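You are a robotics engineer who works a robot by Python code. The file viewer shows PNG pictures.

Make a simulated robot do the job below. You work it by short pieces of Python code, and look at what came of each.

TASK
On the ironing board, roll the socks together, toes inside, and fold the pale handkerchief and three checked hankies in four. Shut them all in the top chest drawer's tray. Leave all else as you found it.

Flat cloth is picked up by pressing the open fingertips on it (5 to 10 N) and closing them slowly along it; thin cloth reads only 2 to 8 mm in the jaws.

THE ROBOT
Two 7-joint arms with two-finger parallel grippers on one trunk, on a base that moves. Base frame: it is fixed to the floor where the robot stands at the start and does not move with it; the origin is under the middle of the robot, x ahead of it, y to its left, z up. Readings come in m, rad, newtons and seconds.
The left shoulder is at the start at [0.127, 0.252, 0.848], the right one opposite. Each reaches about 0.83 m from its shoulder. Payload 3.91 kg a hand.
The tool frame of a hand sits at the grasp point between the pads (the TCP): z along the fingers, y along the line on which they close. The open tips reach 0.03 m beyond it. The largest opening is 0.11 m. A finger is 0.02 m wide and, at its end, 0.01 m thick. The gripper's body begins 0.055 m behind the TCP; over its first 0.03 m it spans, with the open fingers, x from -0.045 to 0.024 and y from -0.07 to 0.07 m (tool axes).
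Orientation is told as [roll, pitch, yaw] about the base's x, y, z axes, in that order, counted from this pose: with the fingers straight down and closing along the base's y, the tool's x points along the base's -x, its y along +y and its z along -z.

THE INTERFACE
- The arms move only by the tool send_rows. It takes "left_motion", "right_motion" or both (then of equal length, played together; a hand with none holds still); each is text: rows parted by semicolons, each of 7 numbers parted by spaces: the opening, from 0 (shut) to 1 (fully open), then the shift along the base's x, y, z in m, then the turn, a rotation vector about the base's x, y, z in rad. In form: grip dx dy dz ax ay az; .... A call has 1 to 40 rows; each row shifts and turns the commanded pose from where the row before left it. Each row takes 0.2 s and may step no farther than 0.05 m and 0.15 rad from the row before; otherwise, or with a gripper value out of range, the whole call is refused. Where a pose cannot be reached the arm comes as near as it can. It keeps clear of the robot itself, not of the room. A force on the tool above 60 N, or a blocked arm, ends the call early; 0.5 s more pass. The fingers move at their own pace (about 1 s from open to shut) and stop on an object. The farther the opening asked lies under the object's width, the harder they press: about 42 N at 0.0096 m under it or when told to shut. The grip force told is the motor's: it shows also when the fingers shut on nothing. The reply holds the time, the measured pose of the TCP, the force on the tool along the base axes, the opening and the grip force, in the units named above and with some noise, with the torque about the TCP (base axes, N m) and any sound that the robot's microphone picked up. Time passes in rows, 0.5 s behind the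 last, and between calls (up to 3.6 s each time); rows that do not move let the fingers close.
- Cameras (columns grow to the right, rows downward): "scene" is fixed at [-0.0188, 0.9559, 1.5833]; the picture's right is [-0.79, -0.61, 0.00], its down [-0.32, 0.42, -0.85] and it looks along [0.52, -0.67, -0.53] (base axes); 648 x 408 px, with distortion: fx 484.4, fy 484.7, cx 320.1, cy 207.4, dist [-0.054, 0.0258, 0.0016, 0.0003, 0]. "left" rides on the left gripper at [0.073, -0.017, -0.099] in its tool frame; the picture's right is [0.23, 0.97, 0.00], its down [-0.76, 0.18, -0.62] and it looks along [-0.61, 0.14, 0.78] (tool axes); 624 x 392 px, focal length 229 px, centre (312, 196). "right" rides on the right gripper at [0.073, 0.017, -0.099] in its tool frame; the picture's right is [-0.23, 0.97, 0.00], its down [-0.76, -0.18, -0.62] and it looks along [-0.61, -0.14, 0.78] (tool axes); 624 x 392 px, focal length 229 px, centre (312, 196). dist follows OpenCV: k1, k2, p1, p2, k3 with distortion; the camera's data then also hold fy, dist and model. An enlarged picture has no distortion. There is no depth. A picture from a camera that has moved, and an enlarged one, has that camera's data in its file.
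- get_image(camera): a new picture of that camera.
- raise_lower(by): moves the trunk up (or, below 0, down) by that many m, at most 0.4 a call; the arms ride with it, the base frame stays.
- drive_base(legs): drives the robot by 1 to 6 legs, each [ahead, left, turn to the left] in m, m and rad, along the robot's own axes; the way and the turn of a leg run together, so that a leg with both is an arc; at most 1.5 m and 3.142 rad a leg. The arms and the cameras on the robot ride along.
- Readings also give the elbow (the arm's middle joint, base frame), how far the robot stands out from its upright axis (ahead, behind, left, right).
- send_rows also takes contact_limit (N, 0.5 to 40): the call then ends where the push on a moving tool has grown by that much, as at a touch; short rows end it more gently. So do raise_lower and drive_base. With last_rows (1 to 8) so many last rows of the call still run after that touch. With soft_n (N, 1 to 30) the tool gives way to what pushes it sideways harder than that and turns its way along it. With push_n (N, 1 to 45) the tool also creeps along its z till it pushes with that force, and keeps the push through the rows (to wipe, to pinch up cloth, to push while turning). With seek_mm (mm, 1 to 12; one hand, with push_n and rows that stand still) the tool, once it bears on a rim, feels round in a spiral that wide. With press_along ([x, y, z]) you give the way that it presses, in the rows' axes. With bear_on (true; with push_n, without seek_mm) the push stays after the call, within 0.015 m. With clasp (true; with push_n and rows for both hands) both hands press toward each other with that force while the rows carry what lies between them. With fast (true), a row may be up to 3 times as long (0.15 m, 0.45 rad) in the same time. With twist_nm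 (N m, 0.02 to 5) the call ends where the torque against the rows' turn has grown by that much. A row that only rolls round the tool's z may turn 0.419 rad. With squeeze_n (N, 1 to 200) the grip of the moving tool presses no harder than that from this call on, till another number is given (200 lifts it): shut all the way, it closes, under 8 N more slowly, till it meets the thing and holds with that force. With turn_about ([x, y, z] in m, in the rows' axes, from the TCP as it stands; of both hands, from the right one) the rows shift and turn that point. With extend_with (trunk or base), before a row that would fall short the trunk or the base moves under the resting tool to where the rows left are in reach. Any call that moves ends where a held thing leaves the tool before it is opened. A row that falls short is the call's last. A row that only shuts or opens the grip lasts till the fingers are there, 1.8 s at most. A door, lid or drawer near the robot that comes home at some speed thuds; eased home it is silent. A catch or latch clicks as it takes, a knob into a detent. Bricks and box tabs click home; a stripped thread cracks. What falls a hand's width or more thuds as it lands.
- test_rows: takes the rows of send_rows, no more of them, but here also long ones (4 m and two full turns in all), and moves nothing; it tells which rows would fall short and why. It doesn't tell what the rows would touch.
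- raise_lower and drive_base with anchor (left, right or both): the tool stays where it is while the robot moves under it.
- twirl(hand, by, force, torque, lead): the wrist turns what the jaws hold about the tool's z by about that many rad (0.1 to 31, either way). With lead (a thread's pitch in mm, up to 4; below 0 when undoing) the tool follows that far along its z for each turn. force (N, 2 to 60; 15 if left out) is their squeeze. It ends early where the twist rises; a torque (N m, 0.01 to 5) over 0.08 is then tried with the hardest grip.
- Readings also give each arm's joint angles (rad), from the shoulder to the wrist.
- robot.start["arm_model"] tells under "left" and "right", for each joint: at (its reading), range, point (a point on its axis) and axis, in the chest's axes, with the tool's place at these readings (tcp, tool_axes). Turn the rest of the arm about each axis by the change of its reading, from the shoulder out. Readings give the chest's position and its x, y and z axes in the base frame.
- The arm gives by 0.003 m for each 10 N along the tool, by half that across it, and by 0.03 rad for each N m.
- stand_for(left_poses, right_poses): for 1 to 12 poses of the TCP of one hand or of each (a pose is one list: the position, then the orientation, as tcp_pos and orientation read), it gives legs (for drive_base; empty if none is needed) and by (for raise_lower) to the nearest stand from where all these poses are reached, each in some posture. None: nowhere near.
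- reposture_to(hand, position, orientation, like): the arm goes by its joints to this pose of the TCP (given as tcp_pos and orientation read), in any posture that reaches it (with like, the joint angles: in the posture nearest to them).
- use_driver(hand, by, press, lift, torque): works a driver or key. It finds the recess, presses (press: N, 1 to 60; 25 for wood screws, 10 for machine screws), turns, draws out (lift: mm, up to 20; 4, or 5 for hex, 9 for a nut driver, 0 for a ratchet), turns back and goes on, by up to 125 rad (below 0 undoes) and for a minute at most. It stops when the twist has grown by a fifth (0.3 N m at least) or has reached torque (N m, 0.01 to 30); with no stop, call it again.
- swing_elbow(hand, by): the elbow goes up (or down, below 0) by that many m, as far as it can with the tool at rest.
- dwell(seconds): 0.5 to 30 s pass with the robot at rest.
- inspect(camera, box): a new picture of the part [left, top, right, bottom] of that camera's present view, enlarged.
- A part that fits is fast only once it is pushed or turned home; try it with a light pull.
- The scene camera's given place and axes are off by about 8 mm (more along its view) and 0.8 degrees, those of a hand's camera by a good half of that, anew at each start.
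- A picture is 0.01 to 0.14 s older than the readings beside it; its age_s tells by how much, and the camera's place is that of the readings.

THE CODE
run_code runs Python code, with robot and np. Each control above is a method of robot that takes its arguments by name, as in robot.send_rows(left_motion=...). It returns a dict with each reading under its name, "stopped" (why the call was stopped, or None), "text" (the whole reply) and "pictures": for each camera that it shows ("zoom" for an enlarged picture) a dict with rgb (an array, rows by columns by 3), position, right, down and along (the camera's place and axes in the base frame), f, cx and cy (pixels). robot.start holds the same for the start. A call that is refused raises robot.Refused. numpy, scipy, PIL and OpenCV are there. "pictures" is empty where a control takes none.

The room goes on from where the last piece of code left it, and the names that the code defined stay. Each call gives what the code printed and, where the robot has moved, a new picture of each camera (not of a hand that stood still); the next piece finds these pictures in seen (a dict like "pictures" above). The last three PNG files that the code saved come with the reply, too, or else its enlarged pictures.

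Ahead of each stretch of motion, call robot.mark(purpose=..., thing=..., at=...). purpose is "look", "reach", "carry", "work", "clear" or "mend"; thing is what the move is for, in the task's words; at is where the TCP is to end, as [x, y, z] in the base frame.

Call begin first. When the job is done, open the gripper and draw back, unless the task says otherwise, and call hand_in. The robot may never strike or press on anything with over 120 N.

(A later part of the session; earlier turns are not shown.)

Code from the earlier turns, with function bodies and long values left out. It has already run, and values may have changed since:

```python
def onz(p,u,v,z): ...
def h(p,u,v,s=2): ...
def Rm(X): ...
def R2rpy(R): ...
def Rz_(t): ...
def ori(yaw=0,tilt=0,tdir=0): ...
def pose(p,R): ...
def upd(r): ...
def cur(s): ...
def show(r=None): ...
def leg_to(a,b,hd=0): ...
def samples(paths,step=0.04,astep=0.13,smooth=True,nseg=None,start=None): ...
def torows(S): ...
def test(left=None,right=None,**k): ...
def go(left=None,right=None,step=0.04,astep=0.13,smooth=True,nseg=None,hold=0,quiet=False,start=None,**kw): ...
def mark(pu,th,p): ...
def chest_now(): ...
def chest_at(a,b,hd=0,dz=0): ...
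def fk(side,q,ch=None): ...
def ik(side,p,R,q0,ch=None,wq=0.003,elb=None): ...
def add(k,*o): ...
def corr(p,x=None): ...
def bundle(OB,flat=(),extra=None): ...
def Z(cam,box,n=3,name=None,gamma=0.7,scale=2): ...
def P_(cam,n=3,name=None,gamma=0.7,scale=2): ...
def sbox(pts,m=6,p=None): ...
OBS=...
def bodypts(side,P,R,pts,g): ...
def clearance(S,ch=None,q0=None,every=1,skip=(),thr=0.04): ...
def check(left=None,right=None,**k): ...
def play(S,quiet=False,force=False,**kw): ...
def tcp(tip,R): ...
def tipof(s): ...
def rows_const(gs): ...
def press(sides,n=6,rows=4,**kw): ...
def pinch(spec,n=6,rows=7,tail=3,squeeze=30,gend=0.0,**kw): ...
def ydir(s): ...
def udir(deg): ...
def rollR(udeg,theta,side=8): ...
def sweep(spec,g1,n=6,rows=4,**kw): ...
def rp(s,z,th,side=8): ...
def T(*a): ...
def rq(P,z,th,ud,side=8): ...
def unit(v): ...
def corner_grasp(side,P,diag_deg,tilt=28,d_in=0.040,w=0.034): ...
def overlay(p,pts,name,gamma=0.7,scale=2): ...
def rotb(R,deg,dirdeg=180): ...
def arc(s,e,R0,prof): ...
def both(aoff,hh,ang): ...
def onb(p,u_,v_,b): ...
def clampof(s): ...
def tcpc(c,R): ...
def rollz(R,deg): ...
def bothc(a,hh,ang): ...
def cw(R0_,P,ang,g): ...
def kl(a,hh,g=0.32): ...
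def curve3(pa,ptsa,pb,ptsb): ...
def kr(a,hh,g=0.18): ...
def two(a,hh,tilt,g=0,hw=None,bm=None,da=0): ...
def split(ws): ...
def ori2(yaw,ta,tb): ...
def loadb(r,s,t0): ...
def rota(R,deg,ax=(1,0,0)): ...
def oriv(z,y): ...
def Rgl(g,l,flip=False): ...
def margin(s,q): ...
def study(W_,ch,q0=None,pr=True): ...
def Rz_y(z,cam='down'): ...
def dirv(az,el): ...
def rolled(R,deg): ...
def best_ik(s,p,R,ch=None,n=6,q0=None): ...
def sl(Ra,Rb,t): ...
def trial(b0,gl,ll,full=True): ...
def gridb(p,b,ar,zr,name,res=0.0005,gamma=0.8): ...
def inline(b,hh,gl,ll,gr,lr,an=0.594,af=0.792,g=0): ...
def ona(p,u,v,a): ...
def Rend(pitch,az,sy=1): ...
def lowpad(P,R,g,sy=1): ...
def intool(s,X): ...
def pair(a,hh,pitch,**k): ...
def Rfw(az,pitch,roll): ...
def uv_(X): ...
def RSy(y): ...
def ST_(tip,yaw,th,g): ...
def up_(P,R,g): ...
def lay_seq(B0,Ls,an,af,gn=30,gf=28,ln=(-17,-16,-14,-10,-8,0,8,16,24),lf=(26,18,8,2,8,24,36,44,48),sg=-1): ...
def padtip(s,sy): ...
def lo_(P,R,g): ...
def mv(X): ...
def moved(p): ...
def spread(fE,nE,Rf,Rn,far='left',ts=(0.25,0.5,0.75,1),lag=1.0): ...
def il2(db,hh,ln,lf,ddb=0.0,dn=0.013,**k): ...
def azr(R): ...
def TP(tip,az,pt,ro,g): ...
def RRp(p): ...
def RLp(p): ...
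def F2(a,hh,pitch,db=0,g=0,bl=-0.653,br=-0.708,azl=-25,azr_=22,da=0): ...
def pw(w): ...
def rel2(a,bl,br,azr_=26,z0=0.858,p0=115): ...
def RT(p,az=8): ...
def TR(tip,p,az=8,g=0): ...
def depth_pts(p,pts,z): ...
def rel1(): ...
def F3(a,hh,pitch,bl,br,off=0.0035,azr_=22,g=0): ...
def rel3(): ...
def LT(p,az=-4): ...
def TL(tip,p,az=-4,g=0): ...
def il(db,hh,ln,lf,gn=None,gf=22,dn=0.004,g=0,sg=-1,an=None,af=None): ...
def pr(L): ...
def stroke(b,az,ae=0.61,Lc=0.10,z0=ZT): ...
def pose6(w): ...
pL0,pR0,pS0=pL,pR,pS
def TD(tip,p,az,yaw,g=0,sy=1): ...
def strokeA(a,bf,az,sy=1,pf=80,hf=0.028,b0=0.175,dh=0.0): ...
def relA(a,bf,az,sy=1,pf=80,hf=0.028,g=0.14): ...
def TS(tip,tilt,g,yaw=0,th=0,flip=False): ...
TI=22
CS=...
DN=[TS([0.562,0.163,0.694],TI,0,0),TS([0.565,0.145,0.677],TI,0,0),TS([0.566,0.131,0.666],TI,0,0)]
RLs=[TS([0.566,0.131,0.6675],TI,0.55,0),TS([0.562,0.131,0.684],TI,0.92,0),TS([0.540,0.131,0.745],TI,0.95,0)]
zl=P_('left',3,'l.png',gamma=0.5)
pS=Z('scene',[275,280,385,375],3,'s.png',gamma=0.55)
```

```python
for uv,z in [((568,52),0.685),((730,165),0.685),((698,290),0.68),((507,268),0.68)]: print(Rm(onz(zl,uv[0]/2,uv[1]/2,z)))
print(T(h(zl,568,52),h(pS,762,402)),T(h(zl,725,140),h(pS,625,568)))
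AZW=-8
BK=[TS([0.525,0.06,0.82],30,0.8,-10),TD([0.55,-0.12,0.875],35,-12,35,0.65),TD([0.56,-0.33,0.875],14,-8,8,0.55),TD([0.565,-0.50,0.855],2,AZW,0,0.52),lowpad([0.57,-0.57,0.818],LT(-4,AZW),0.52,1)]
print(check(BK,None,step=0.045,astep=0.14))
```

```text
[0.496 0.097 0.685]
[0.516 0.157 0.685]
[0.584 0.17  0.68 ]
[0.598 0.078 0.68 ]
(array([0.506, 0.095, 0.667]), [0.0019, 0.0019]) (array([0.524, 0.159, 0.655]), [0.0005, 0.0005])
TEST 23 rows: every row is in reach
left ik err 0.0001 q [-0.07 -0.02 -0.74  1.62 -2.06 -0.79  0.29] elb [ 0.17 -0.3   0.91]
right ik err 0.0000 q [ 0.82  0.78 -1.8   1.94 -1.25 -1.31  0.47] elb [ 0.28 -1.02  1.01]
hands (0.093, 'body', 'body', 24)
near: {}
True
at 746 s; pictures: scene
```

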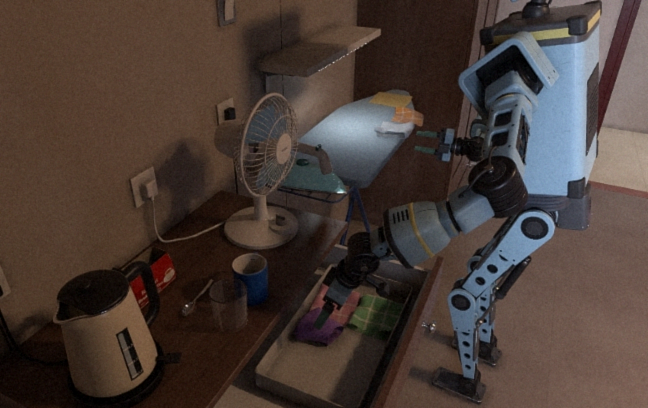

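```python
mark('reach','pale handkerchief',BK[-1][0]+np.array([0,-0.25,0]))
r=go(BK,None,step=0.045,astep=0.14,quiet=True)
pT2=Z('scene',[250,255,420,400],4,'t.png',gamma=0.55)
r=upd(robot.drive_base(legs=[leg_to(0.19,-0.782,-7.8)]));show()
pL=P_('left',2,'l.png');pR=P_('right',2,'r.png')
```

```text
t 755.6 stopped None
l [ 0.54  -0.814  0.844] z [ 0.99 -0.14  0.07] y [-0.07 -0.    1.  ] F [0.4 0.6 0. ] w 0.0579 g 0.1 q [ 0.19  0.18 -1.09  1.62 -1.68 -1.11  0.17] elb [ 0.25 -0.5   0.9 ]
r [ 0.534 -0.981  0.855] z [0.99 0.13 0.  ] y [-0.  0. -1.] F [-0.3 -0.4  1.2] w 0.0502 g 0.0 q [ 0.82  0.78 -1.8   1.94 -1.25 -1.31  0.47] elb [ 0.29 -1.26  1.01]
base [ 0.194 -0.783] -7.9 chest [ 0.2   -0.784  1.238] bow 13.9 out [0.4, 0.28, 0.35, 0.54] travel [-0.486, 0.028]
at 756 s; pictures: scene, right, left, t.png, l.png, r.png
```

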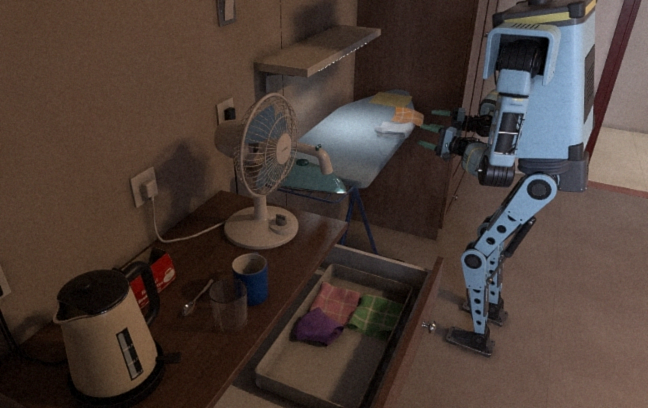

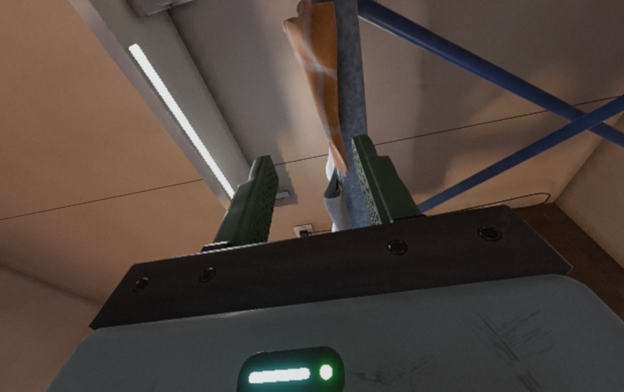

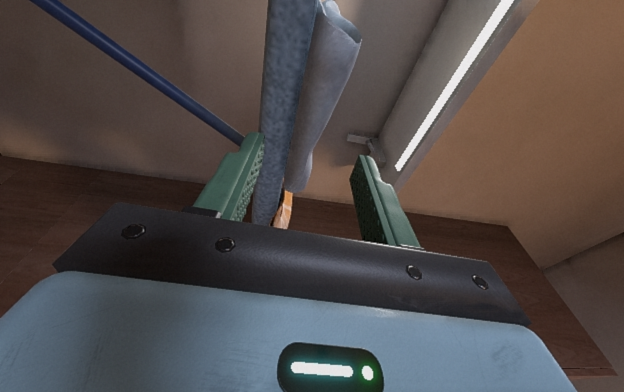

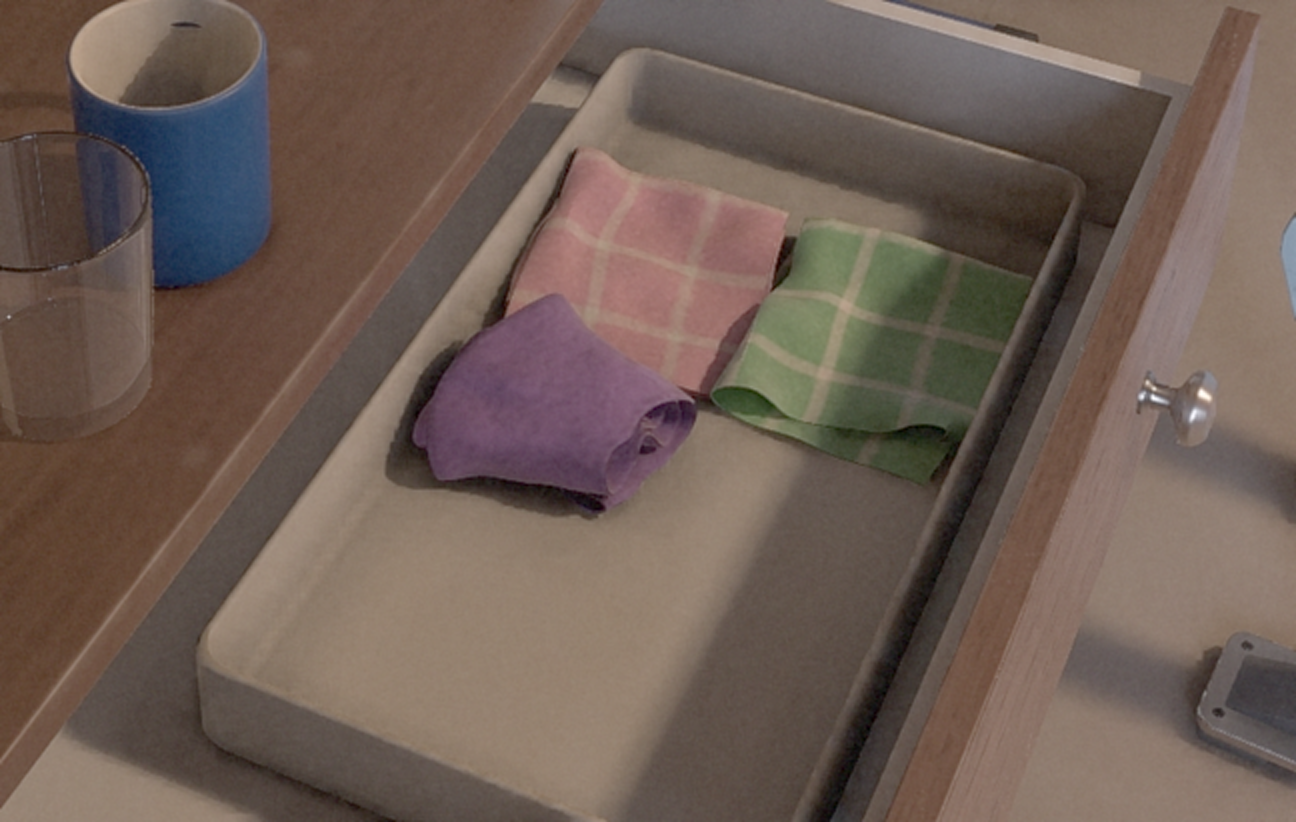

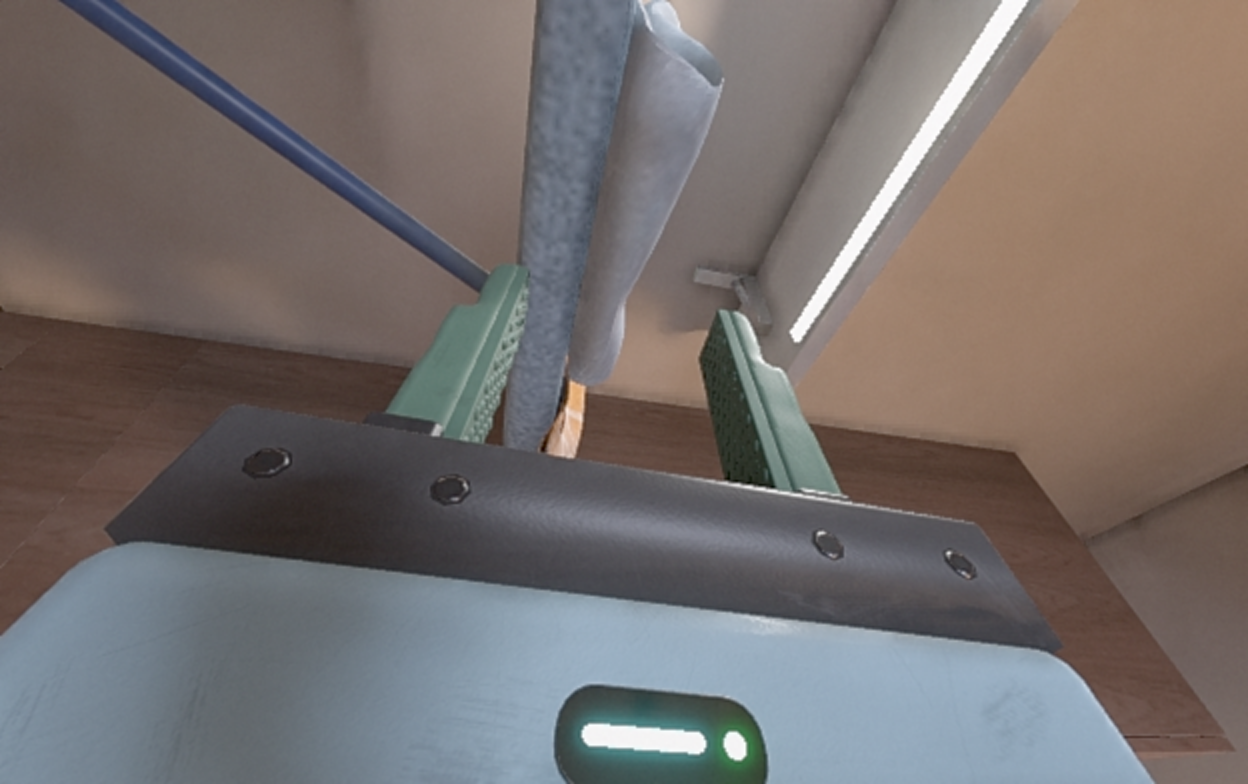

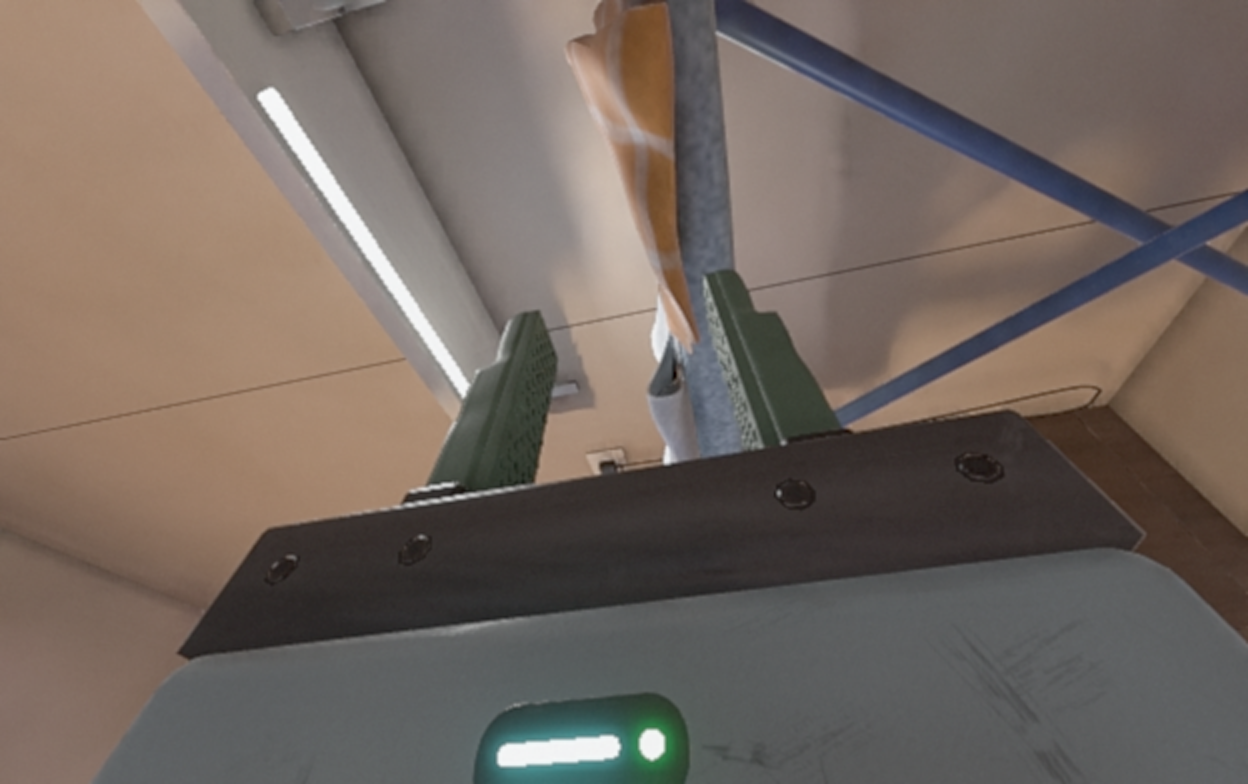

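```python
pS=Z('scene',[372,100,430,142],5,'s.png',gamma=0.6)
zl=Z('left',[250,0,400,235],4,'zl.png',gamma=0.55);zr=Z('right',[265,0,385,235],4,'zr.png',gamma=0.55)
```

```text
at 756 s; pictures: s.png, zl.png, zr.png
```

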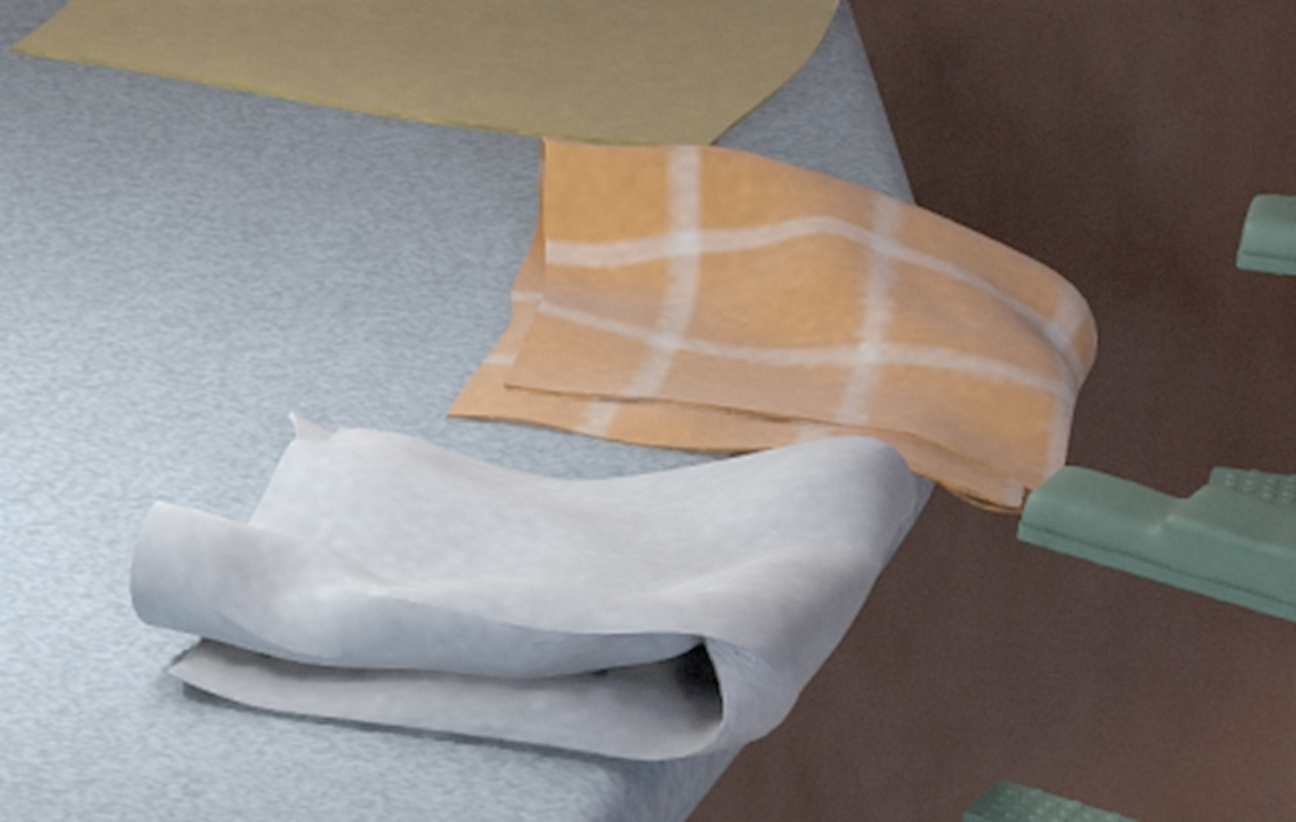

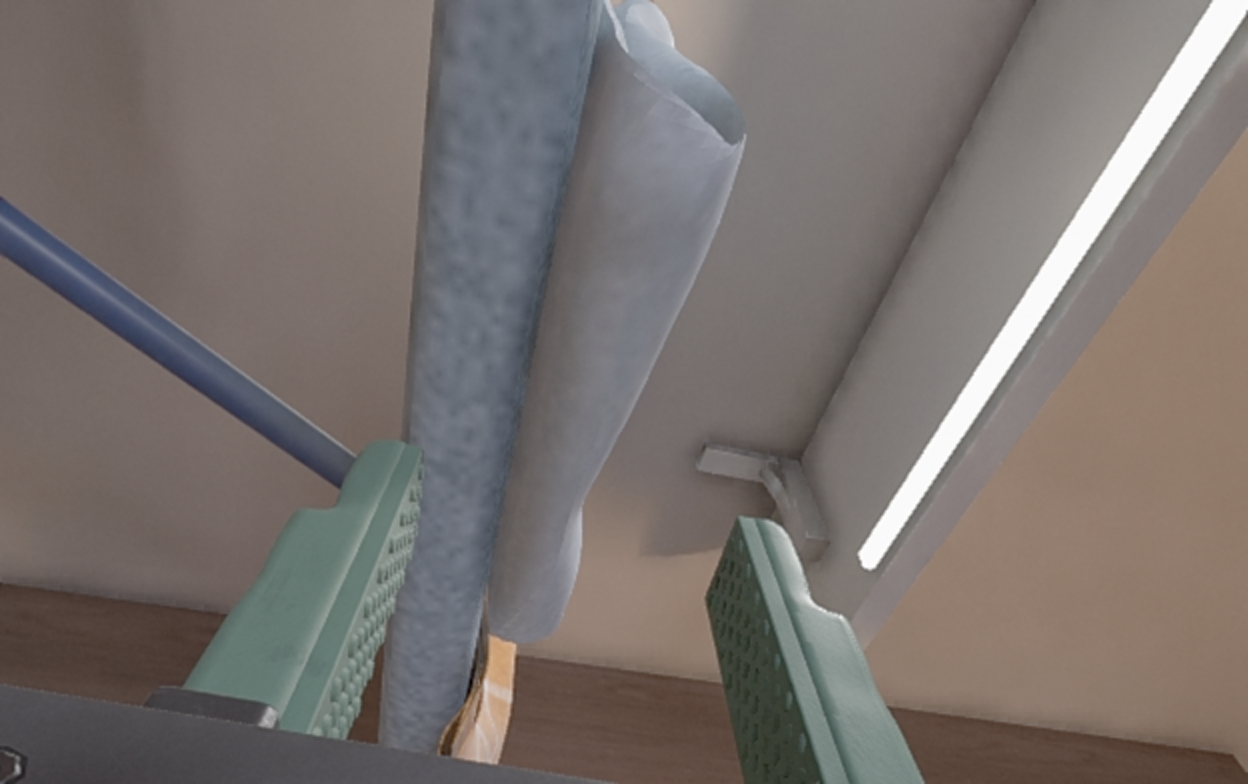

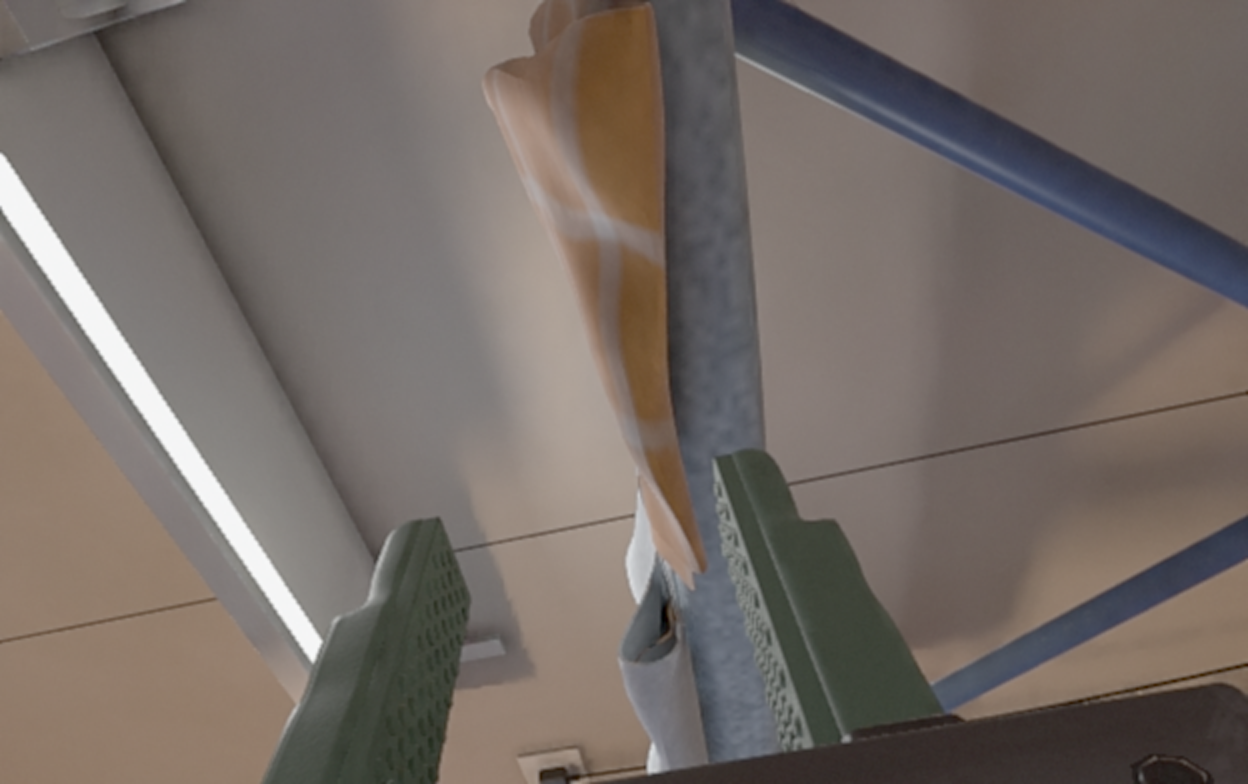

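```python
print('pale +b top',T(h(zl,742,143),h(pS,712,645)))
print('pale +b low',T(h(zl,630,55),h(pS,700,750)))
print('pale -b',T(h(zl,535,640),h(zr,650,662)),T(h(pS,918,490),h(zr,650,662)))
print('orange',T(h(zr,662,258),h(pS,1082,368)),T(h(zr,600,230),h(pS,1055,335)),T(h(zr,672,435),h(pS,1070,395)),T(h(zr,700,572),h(pS,1045,495)),T(h(zr,650,8),h(pS,1095,330)))
for uv in [(448,415),(545,140),(168,670),(292,412),(158,503)]: print(uv,Rm(onz(pS,uv[0]/2,uv[1]/2,0.838)),Rm(onz(pS,uv[0]/2,uv[1]/2,0.858)))
print('pale silhouette from above');
for uv in [(936,20),(915,120),(890,215),(878,270)]: print([Rm(onz(pR0,uv[0]/2,uv[1]/2,z)).round(3) for z in (0.845,0.857)],Rm(pR0['position']))
```

```text
pale +b top (array([ 0.613, -0.757,  0.86 ]), [0.0008, 0.0008])
pale +b low (array([ 0.612, -0.75 ,  0.839]), [0.0013, 0.0013])
pale -b (array([ 0.611, -0.89 ,  0.849]), [0.0005, 0.0005]) (array([ 0.608, -0.893,  0.847]), [0.0026, 0.0026])
orange (array([ 0.601, -1.01 ,  0.83 ]), [0.0015, 0.0015]) (array([ 0.608, -1.014,  0.838]), [0.0011, 0.0011]) (array([ 0.595, -0.977,  0.835]), [0.0028, 0.0028]) (array([ 0.591, -0.939,  0.83 ]), [0.001, 0.001]) (array([ 0.606, -1.045,  0.826]), [0.0015, 0.0015])
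(448, 415) [ 0.713 -0.905  0.838] [ 0.699 -0.856  0.858]
(545, 140) [ 0.744 -1.079  0.838] [ 0.729 -1.024  0.858]
(168, 670) [ 0.721 -0.748  0.838] [ 0.707 -0.702  0.858]
(292, 412) [ 0.743 -0.892  0.838] [ 0.728 -0.843  0.858]
(158, 503) [ 0.752 -0.831  0.838] [ 0.737 -0.783  0.858]
pale silhouette from above
[array([ 0.602, -0.839,  0.845]), array([ 0.597, -0.844,  0.857])] [ 0.545 -0.892  0.984]
[array([ 0.6  , -0.816,  0.845]), array([ 0.595, -0.823,  0.857])] [ 0.545 -0.892  0.984]
[array([ 0.6  , -0.787,  0.845]), array([ 0.595, -0.796,  0.857])] [ 0.545 -0.892  0.984]
[array([ 0.599, -0.764,  0.845]), array([ 0.594, -0.775,  0.857])] [ 0.545 -0.892  0.984]
at 756 s; pictures: none, as the robot has not moved
```

```python
bw,bo=-0.824,-0.989
Lg=[lowpad([0.603,bw,0.822],LT(-4,AZW),0.5,1),lowpad([0.6145,bw,0.830],LT(-2,AZW),0.48,1),lowpad([0.6145,bw,0.851],LT(4,AZW),0.42,1),lowpad([0.628,bw,0.853],LT(8,AZW),0.36,1)]
Rg=[lowpad([0.598,bo,0.815],RT(-4,8),0.46,-1),lowpad([0.6135,bo,0.820],RT(-3,8),0.44,-1),lowpad([0.6145,bo,0.832],RT(-1,8),0.38,-1),lowpad([0.6145,bo,0.838],RT(0,8),0.28,-1)]
if check(Lg,Rg,step=[0.015,0.008,0.007,0.005]):
    mark('reach','pale handkerchief and orange checked hanky',Lg[-1][0])
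    r=go(Lg,Rg,step=[0.015,0.008,0.007,0.005])
    pS=Z('scene',[372,100,430,142],5,'s.png',gamma=0.6)
    zl=Z('left',[250,0,400,235],4,'zl.png',gamma=0.55);zr=Z('right',[250,0,385,235],4,'zr.png',gamma=0.55)
```

```text
TEST 12 rows: every row is in reach
left ik err 0.0000 q [ 0.25  0.14 -0.96  1.79 -1.25 -0.99 -0.2 ] elb [ 0.27 -0.52  0.9 ]
right ik err 0.0000 q [ 0.9   0.76 -1.77  1.84 -1.19 -1.21  0.54] elb [ 0.31 -1.26  1.02]
hands (0.094, 'body', 'body', 0)
near: {('left', 'pale'): (0.007, 'fing', 12), ('right', 'orange'): (0.004, 'fing', 12)}
t 758.7 stopped None
l [ 0.601 -0.819  0.877] z [ 0.98 -0.14 -0.14] y [ 0.14 -0.    0.99] F [0.2 0.8 0. ] w 0.0387 g 0.0 q [ 0.23  0.13 -0.94  1.79 -1.26 -0.97 -0.21] elb [ 0.27 -0.52  0.9 ]
r [ 0.584 -0.992  0.853] z [0.99 0.14 0.  ] y [ 0.  0. -1.] F [-0.3 -0.1  1.3] w 0.0314 g 0.0 q [ 0.88  0.76 -1.74  1.84 -1.2  -1.19  0.53] elb [ 0.31 -1.26  1.02]
base [ 0.194 -0.783] -7.9 chest [ 0.199 -0.783  1.238] bow 13.8 out [0.45, 0.28, 0.34, 0.53] travel [-0.486, 0.028]
NOTE: ["left joints allow a turn about the tool's z of: [4.014, -0.698]", "right joints allow a turn about the tool's z of: [2.443, -3.84]"]
at 759 s; pictures: scene, right, left, s.png, zl.png, zr.png
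```

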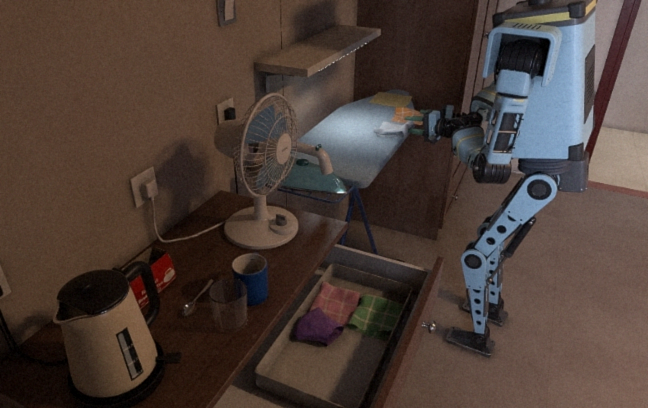

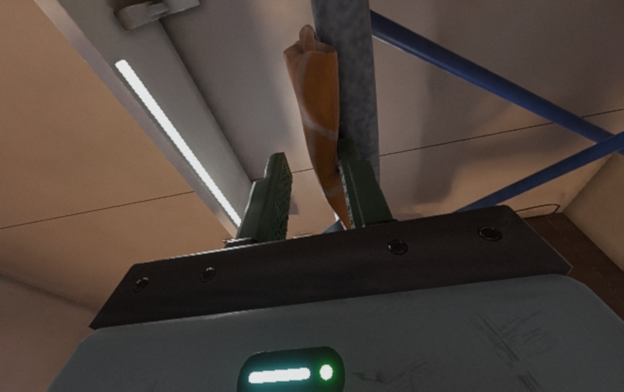

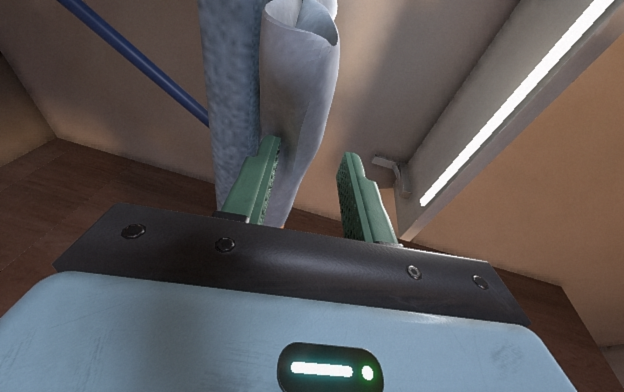

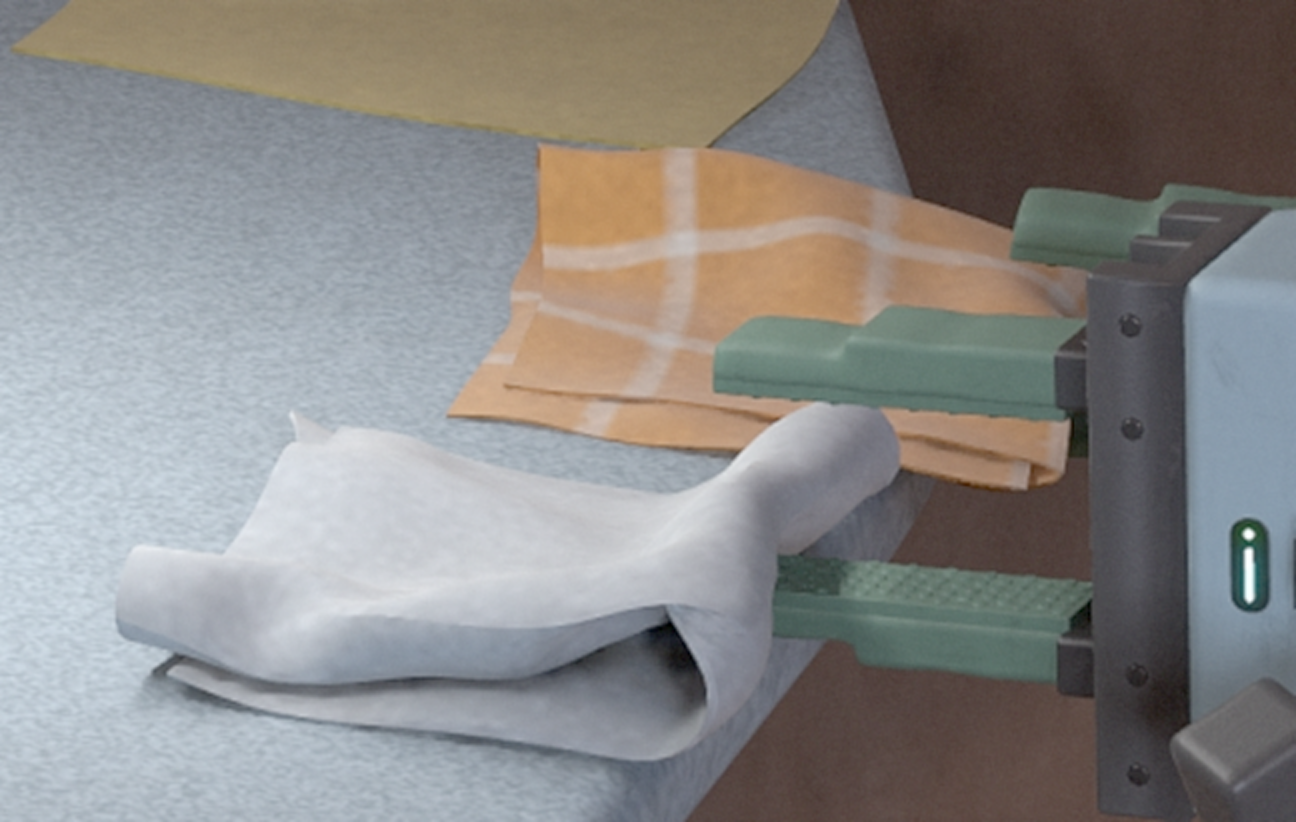

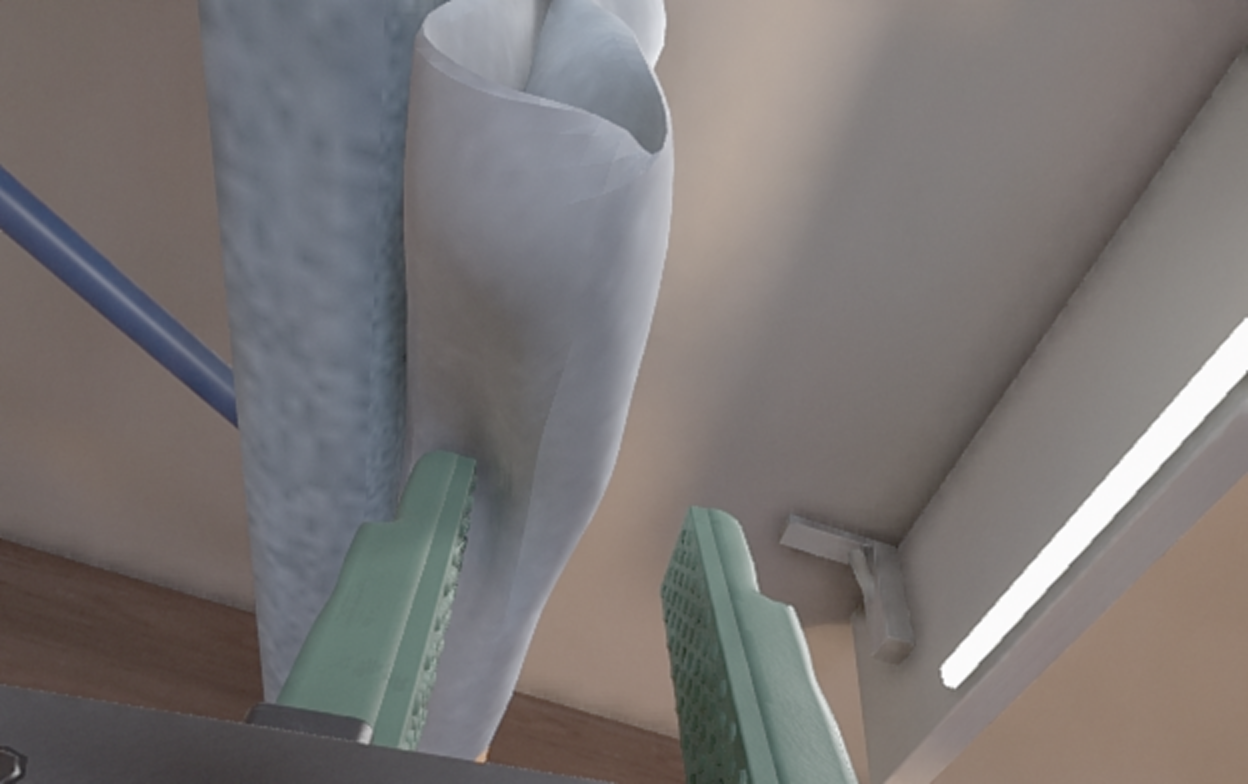

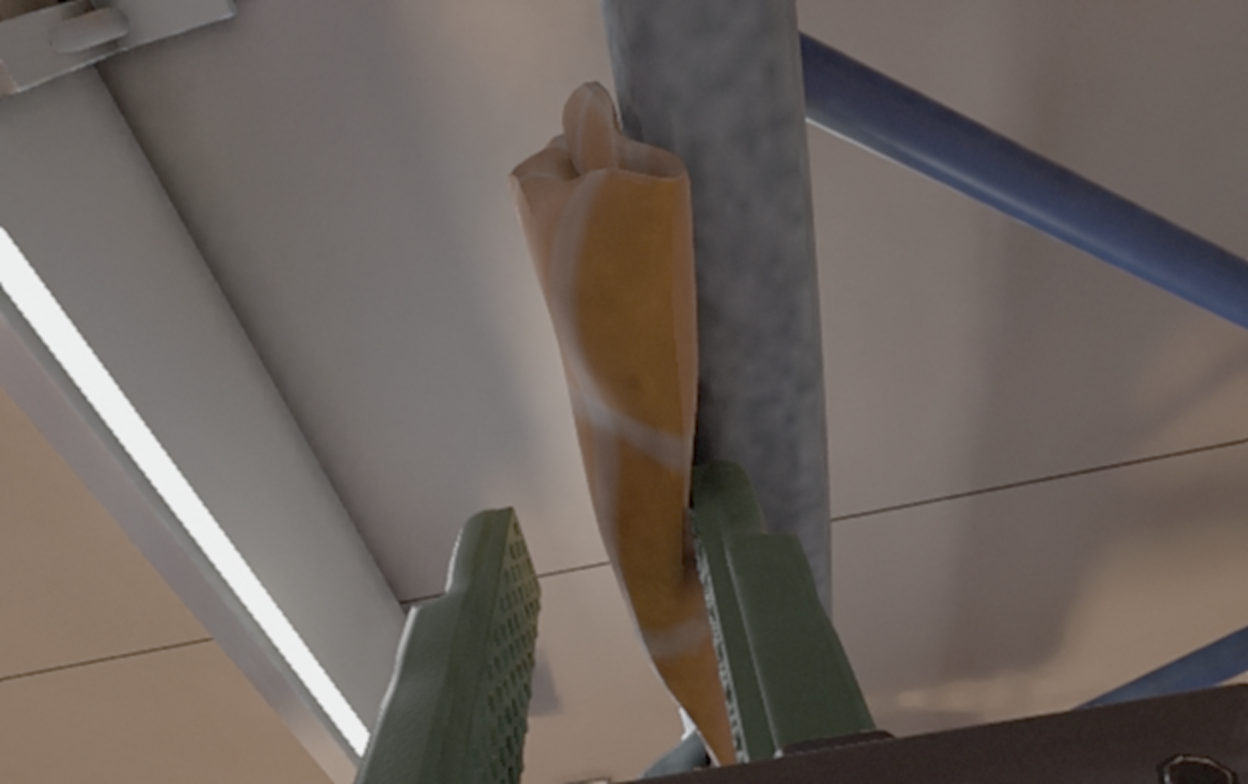

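```python
for uv in [(778,555),(770,520),(775,600),(700,490),(735,462)]: print(uv,onb(pS,uv[0]/2,uv[1]/2,-0.824),onb(pS,uv[0]/2,uv[1]/2,-0.80))
for uv in [(520,560),(535,470),(480,530),(555,570),(612,465),(475,460),(692,507)]: print(uv,onb(zl,uv[0]/2,uv[1]/2,-0.824),onb(zl,uv[0]/2,uv[1]/2,-0.812))
print(padtip('left',1),padtip('left',-1))
print(T(h(zl,657,152),h(pS,668,607)),T(h(zl,422,38),h(pS,660,757)))
z3=Z('scene',[392,118,418,140],6,'s.png',gamma=0.7)
```

```text
(778, 555) [ 0.618 -0.824  0.853] [ 0.613 -0.8    0.863]
(770, 520) [ 0.621 -0.824  0.86 ] [ 0.615 -0.8    0.87 ]
(775, 600) [ 0.618 -0.824  0.843] [ 0.612 -0.8    0.853]
(700, 490) [ 0.636 -0.824  0.864] [ 0.63  -0.8    0.874]
(735, 462) [ 0.629 -0.824  0.871] [ 0.623 -0.8    0.881]
(520, 560) [ 0.62  -0.824  0.862] [ 0.606 -0.812  0.863]
(535, 470) [ 0.65  -0.824  0.858] [ 0.632 -0.812  0.86 ]
(480, 530) [ 0.625 -0.824  0.853] [ 0.61  -0.812  0.855]
(555, 570) [ 0.62  -0.824  0.868] [ 0.606 -0.812  0.869]
(612, 465) [ 0.661 -0.824  0.873] [ 0.641 -0.812  0.873]
(475, 460) [ 0.647 -0.824  0.845] [ 0.629 -0.812  0.849]
(692, 507) [ 0.654 -0.824  0.893] [ 0.636 -0.812  0.89 ]
[ 0.633 -0.823  0.892] [ 0.628 -0.823  0.854]
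(array([ 0.623, -0.756,  0.867]), [0.0002, 0.0002]) (array([ 0.62 , -0.752,  0.837]), [0.0001, 0.0001])
at 759 s; pictures: s.png
```

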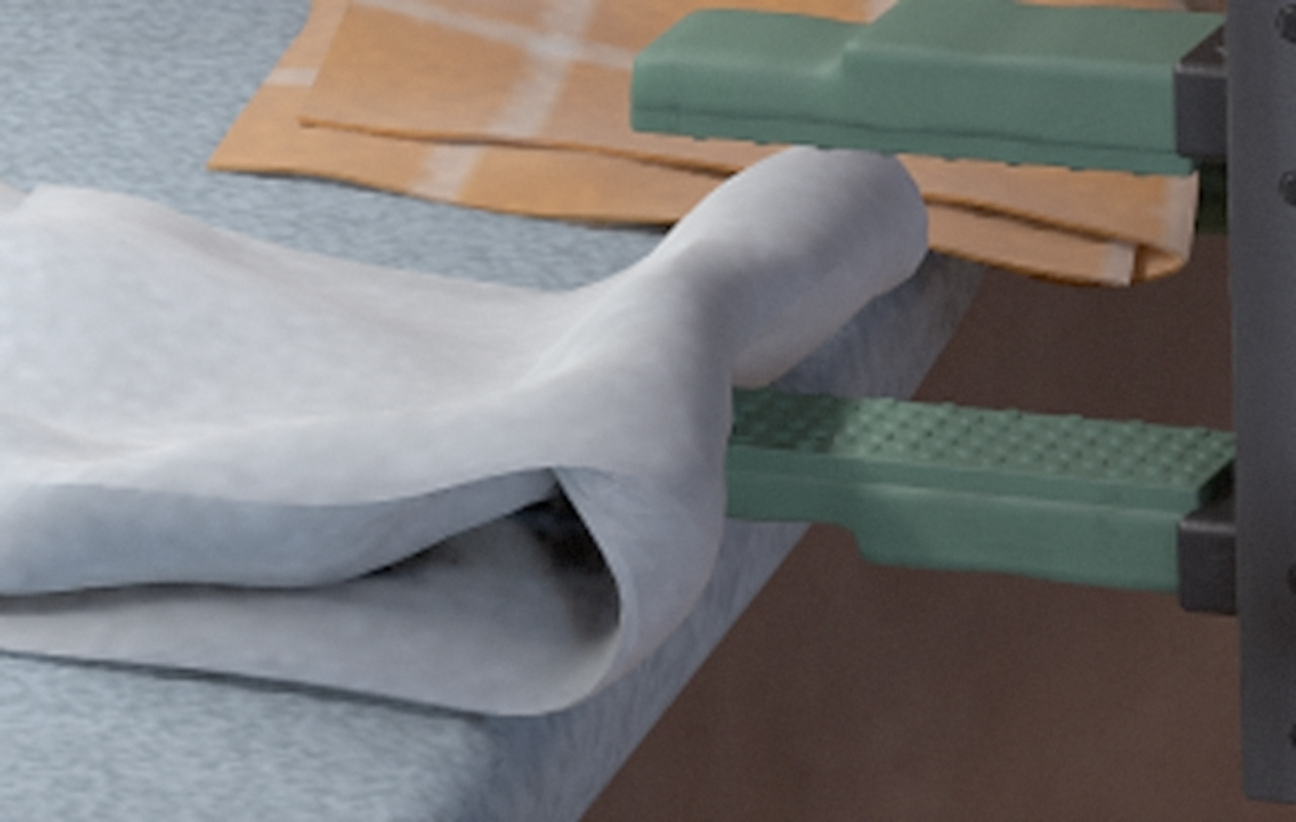

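```python
P0=[0.6285,bw,0.853]
Lg=[lowpad(P0,LT(32,AZW),0.36,1),lowpad(P0,LT(32,AZW),0.17,1),lowpad(P0,LT(30,AZW),0.0,1)]
Rg=[lowpad([0.6145,bo,0.839],RT(0,8),0.2,-1),lowpad([0.6145,bo,0.841],RT(0,8),0.08,-1),TR([0.6145,bo,0.843],0,8,0.0)]
if check(Lg,Rg,nseg=[4,3,3]):
    r=go(Lg,Rg,nseg=[4,3,3],hold=2)
    pS=Z('scene',[372,100,430,142],5,'s.png',gamma=0.6)
    zl=Z('left',[250,0,400,235],4,'zl.png',gamma=0.55);zr=Z('right',[250,0,385,235],4,'zr.png',gamma=0.55)
```

```text
TEST 10 rows: every row is in reach
left ik err 0.0000 q [ 0.27  0.08 -0.87  1.91 -0.72 -1.17 -0.57] elb [ 0.28 -0.54  0.9 ]
right ik err 0.0000 q [ 0.87  0.75 -1.75  1.8  -1.22 -1.19  0.56] elb [ 0.31 -1.26  1.02]
hands (0.1, 'body', 'body', 8)
near: {('left', 'pale'): (0.005, 'fing', 2), ('right', 'orange'): (0.004, 'fing', 10)}
t 761.3 stopped None
l [ 0.602 -0.82   0.868] z [ 0.86 -0.13 -0.49] y [0.5  0.   0.87] F [0.3 0.9 0.1] w 0.0032 g 42.4 q [ 0.24  0.05 -0.83  1.91 -0.75 -1.14 -0.61] elb [ 0.27 -0.54  0.9 ]
r [ 0.585 -0.993  0.844] z [ 0.99  0.14 -0.  ] y [-0.   -0.01 -1.  ] F [-0.1  0.2  1.2] w 0.0026 g 41.7 q [ 0.88  0.74 -1.77  1.81 -1.21 -1.2   0.55] elb [ 0.31 -1.26  1.02]
base [ 0.194 -0.783] -7.9 chest [ 0.199 -0.783  1.238] bow 13.9 out [0.45, 0.28, 0.32, 0.53] travel [-0.486, 0.028]
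NOTE: ["left joints allow a turn about the tool's z of: [4.189, 0.0]", "right joints allow a turn about the tool's z of: [2.443, -3.84]"]
at 761 s; pictures: scene, right, left, s.png, zl.png, zr.png
```

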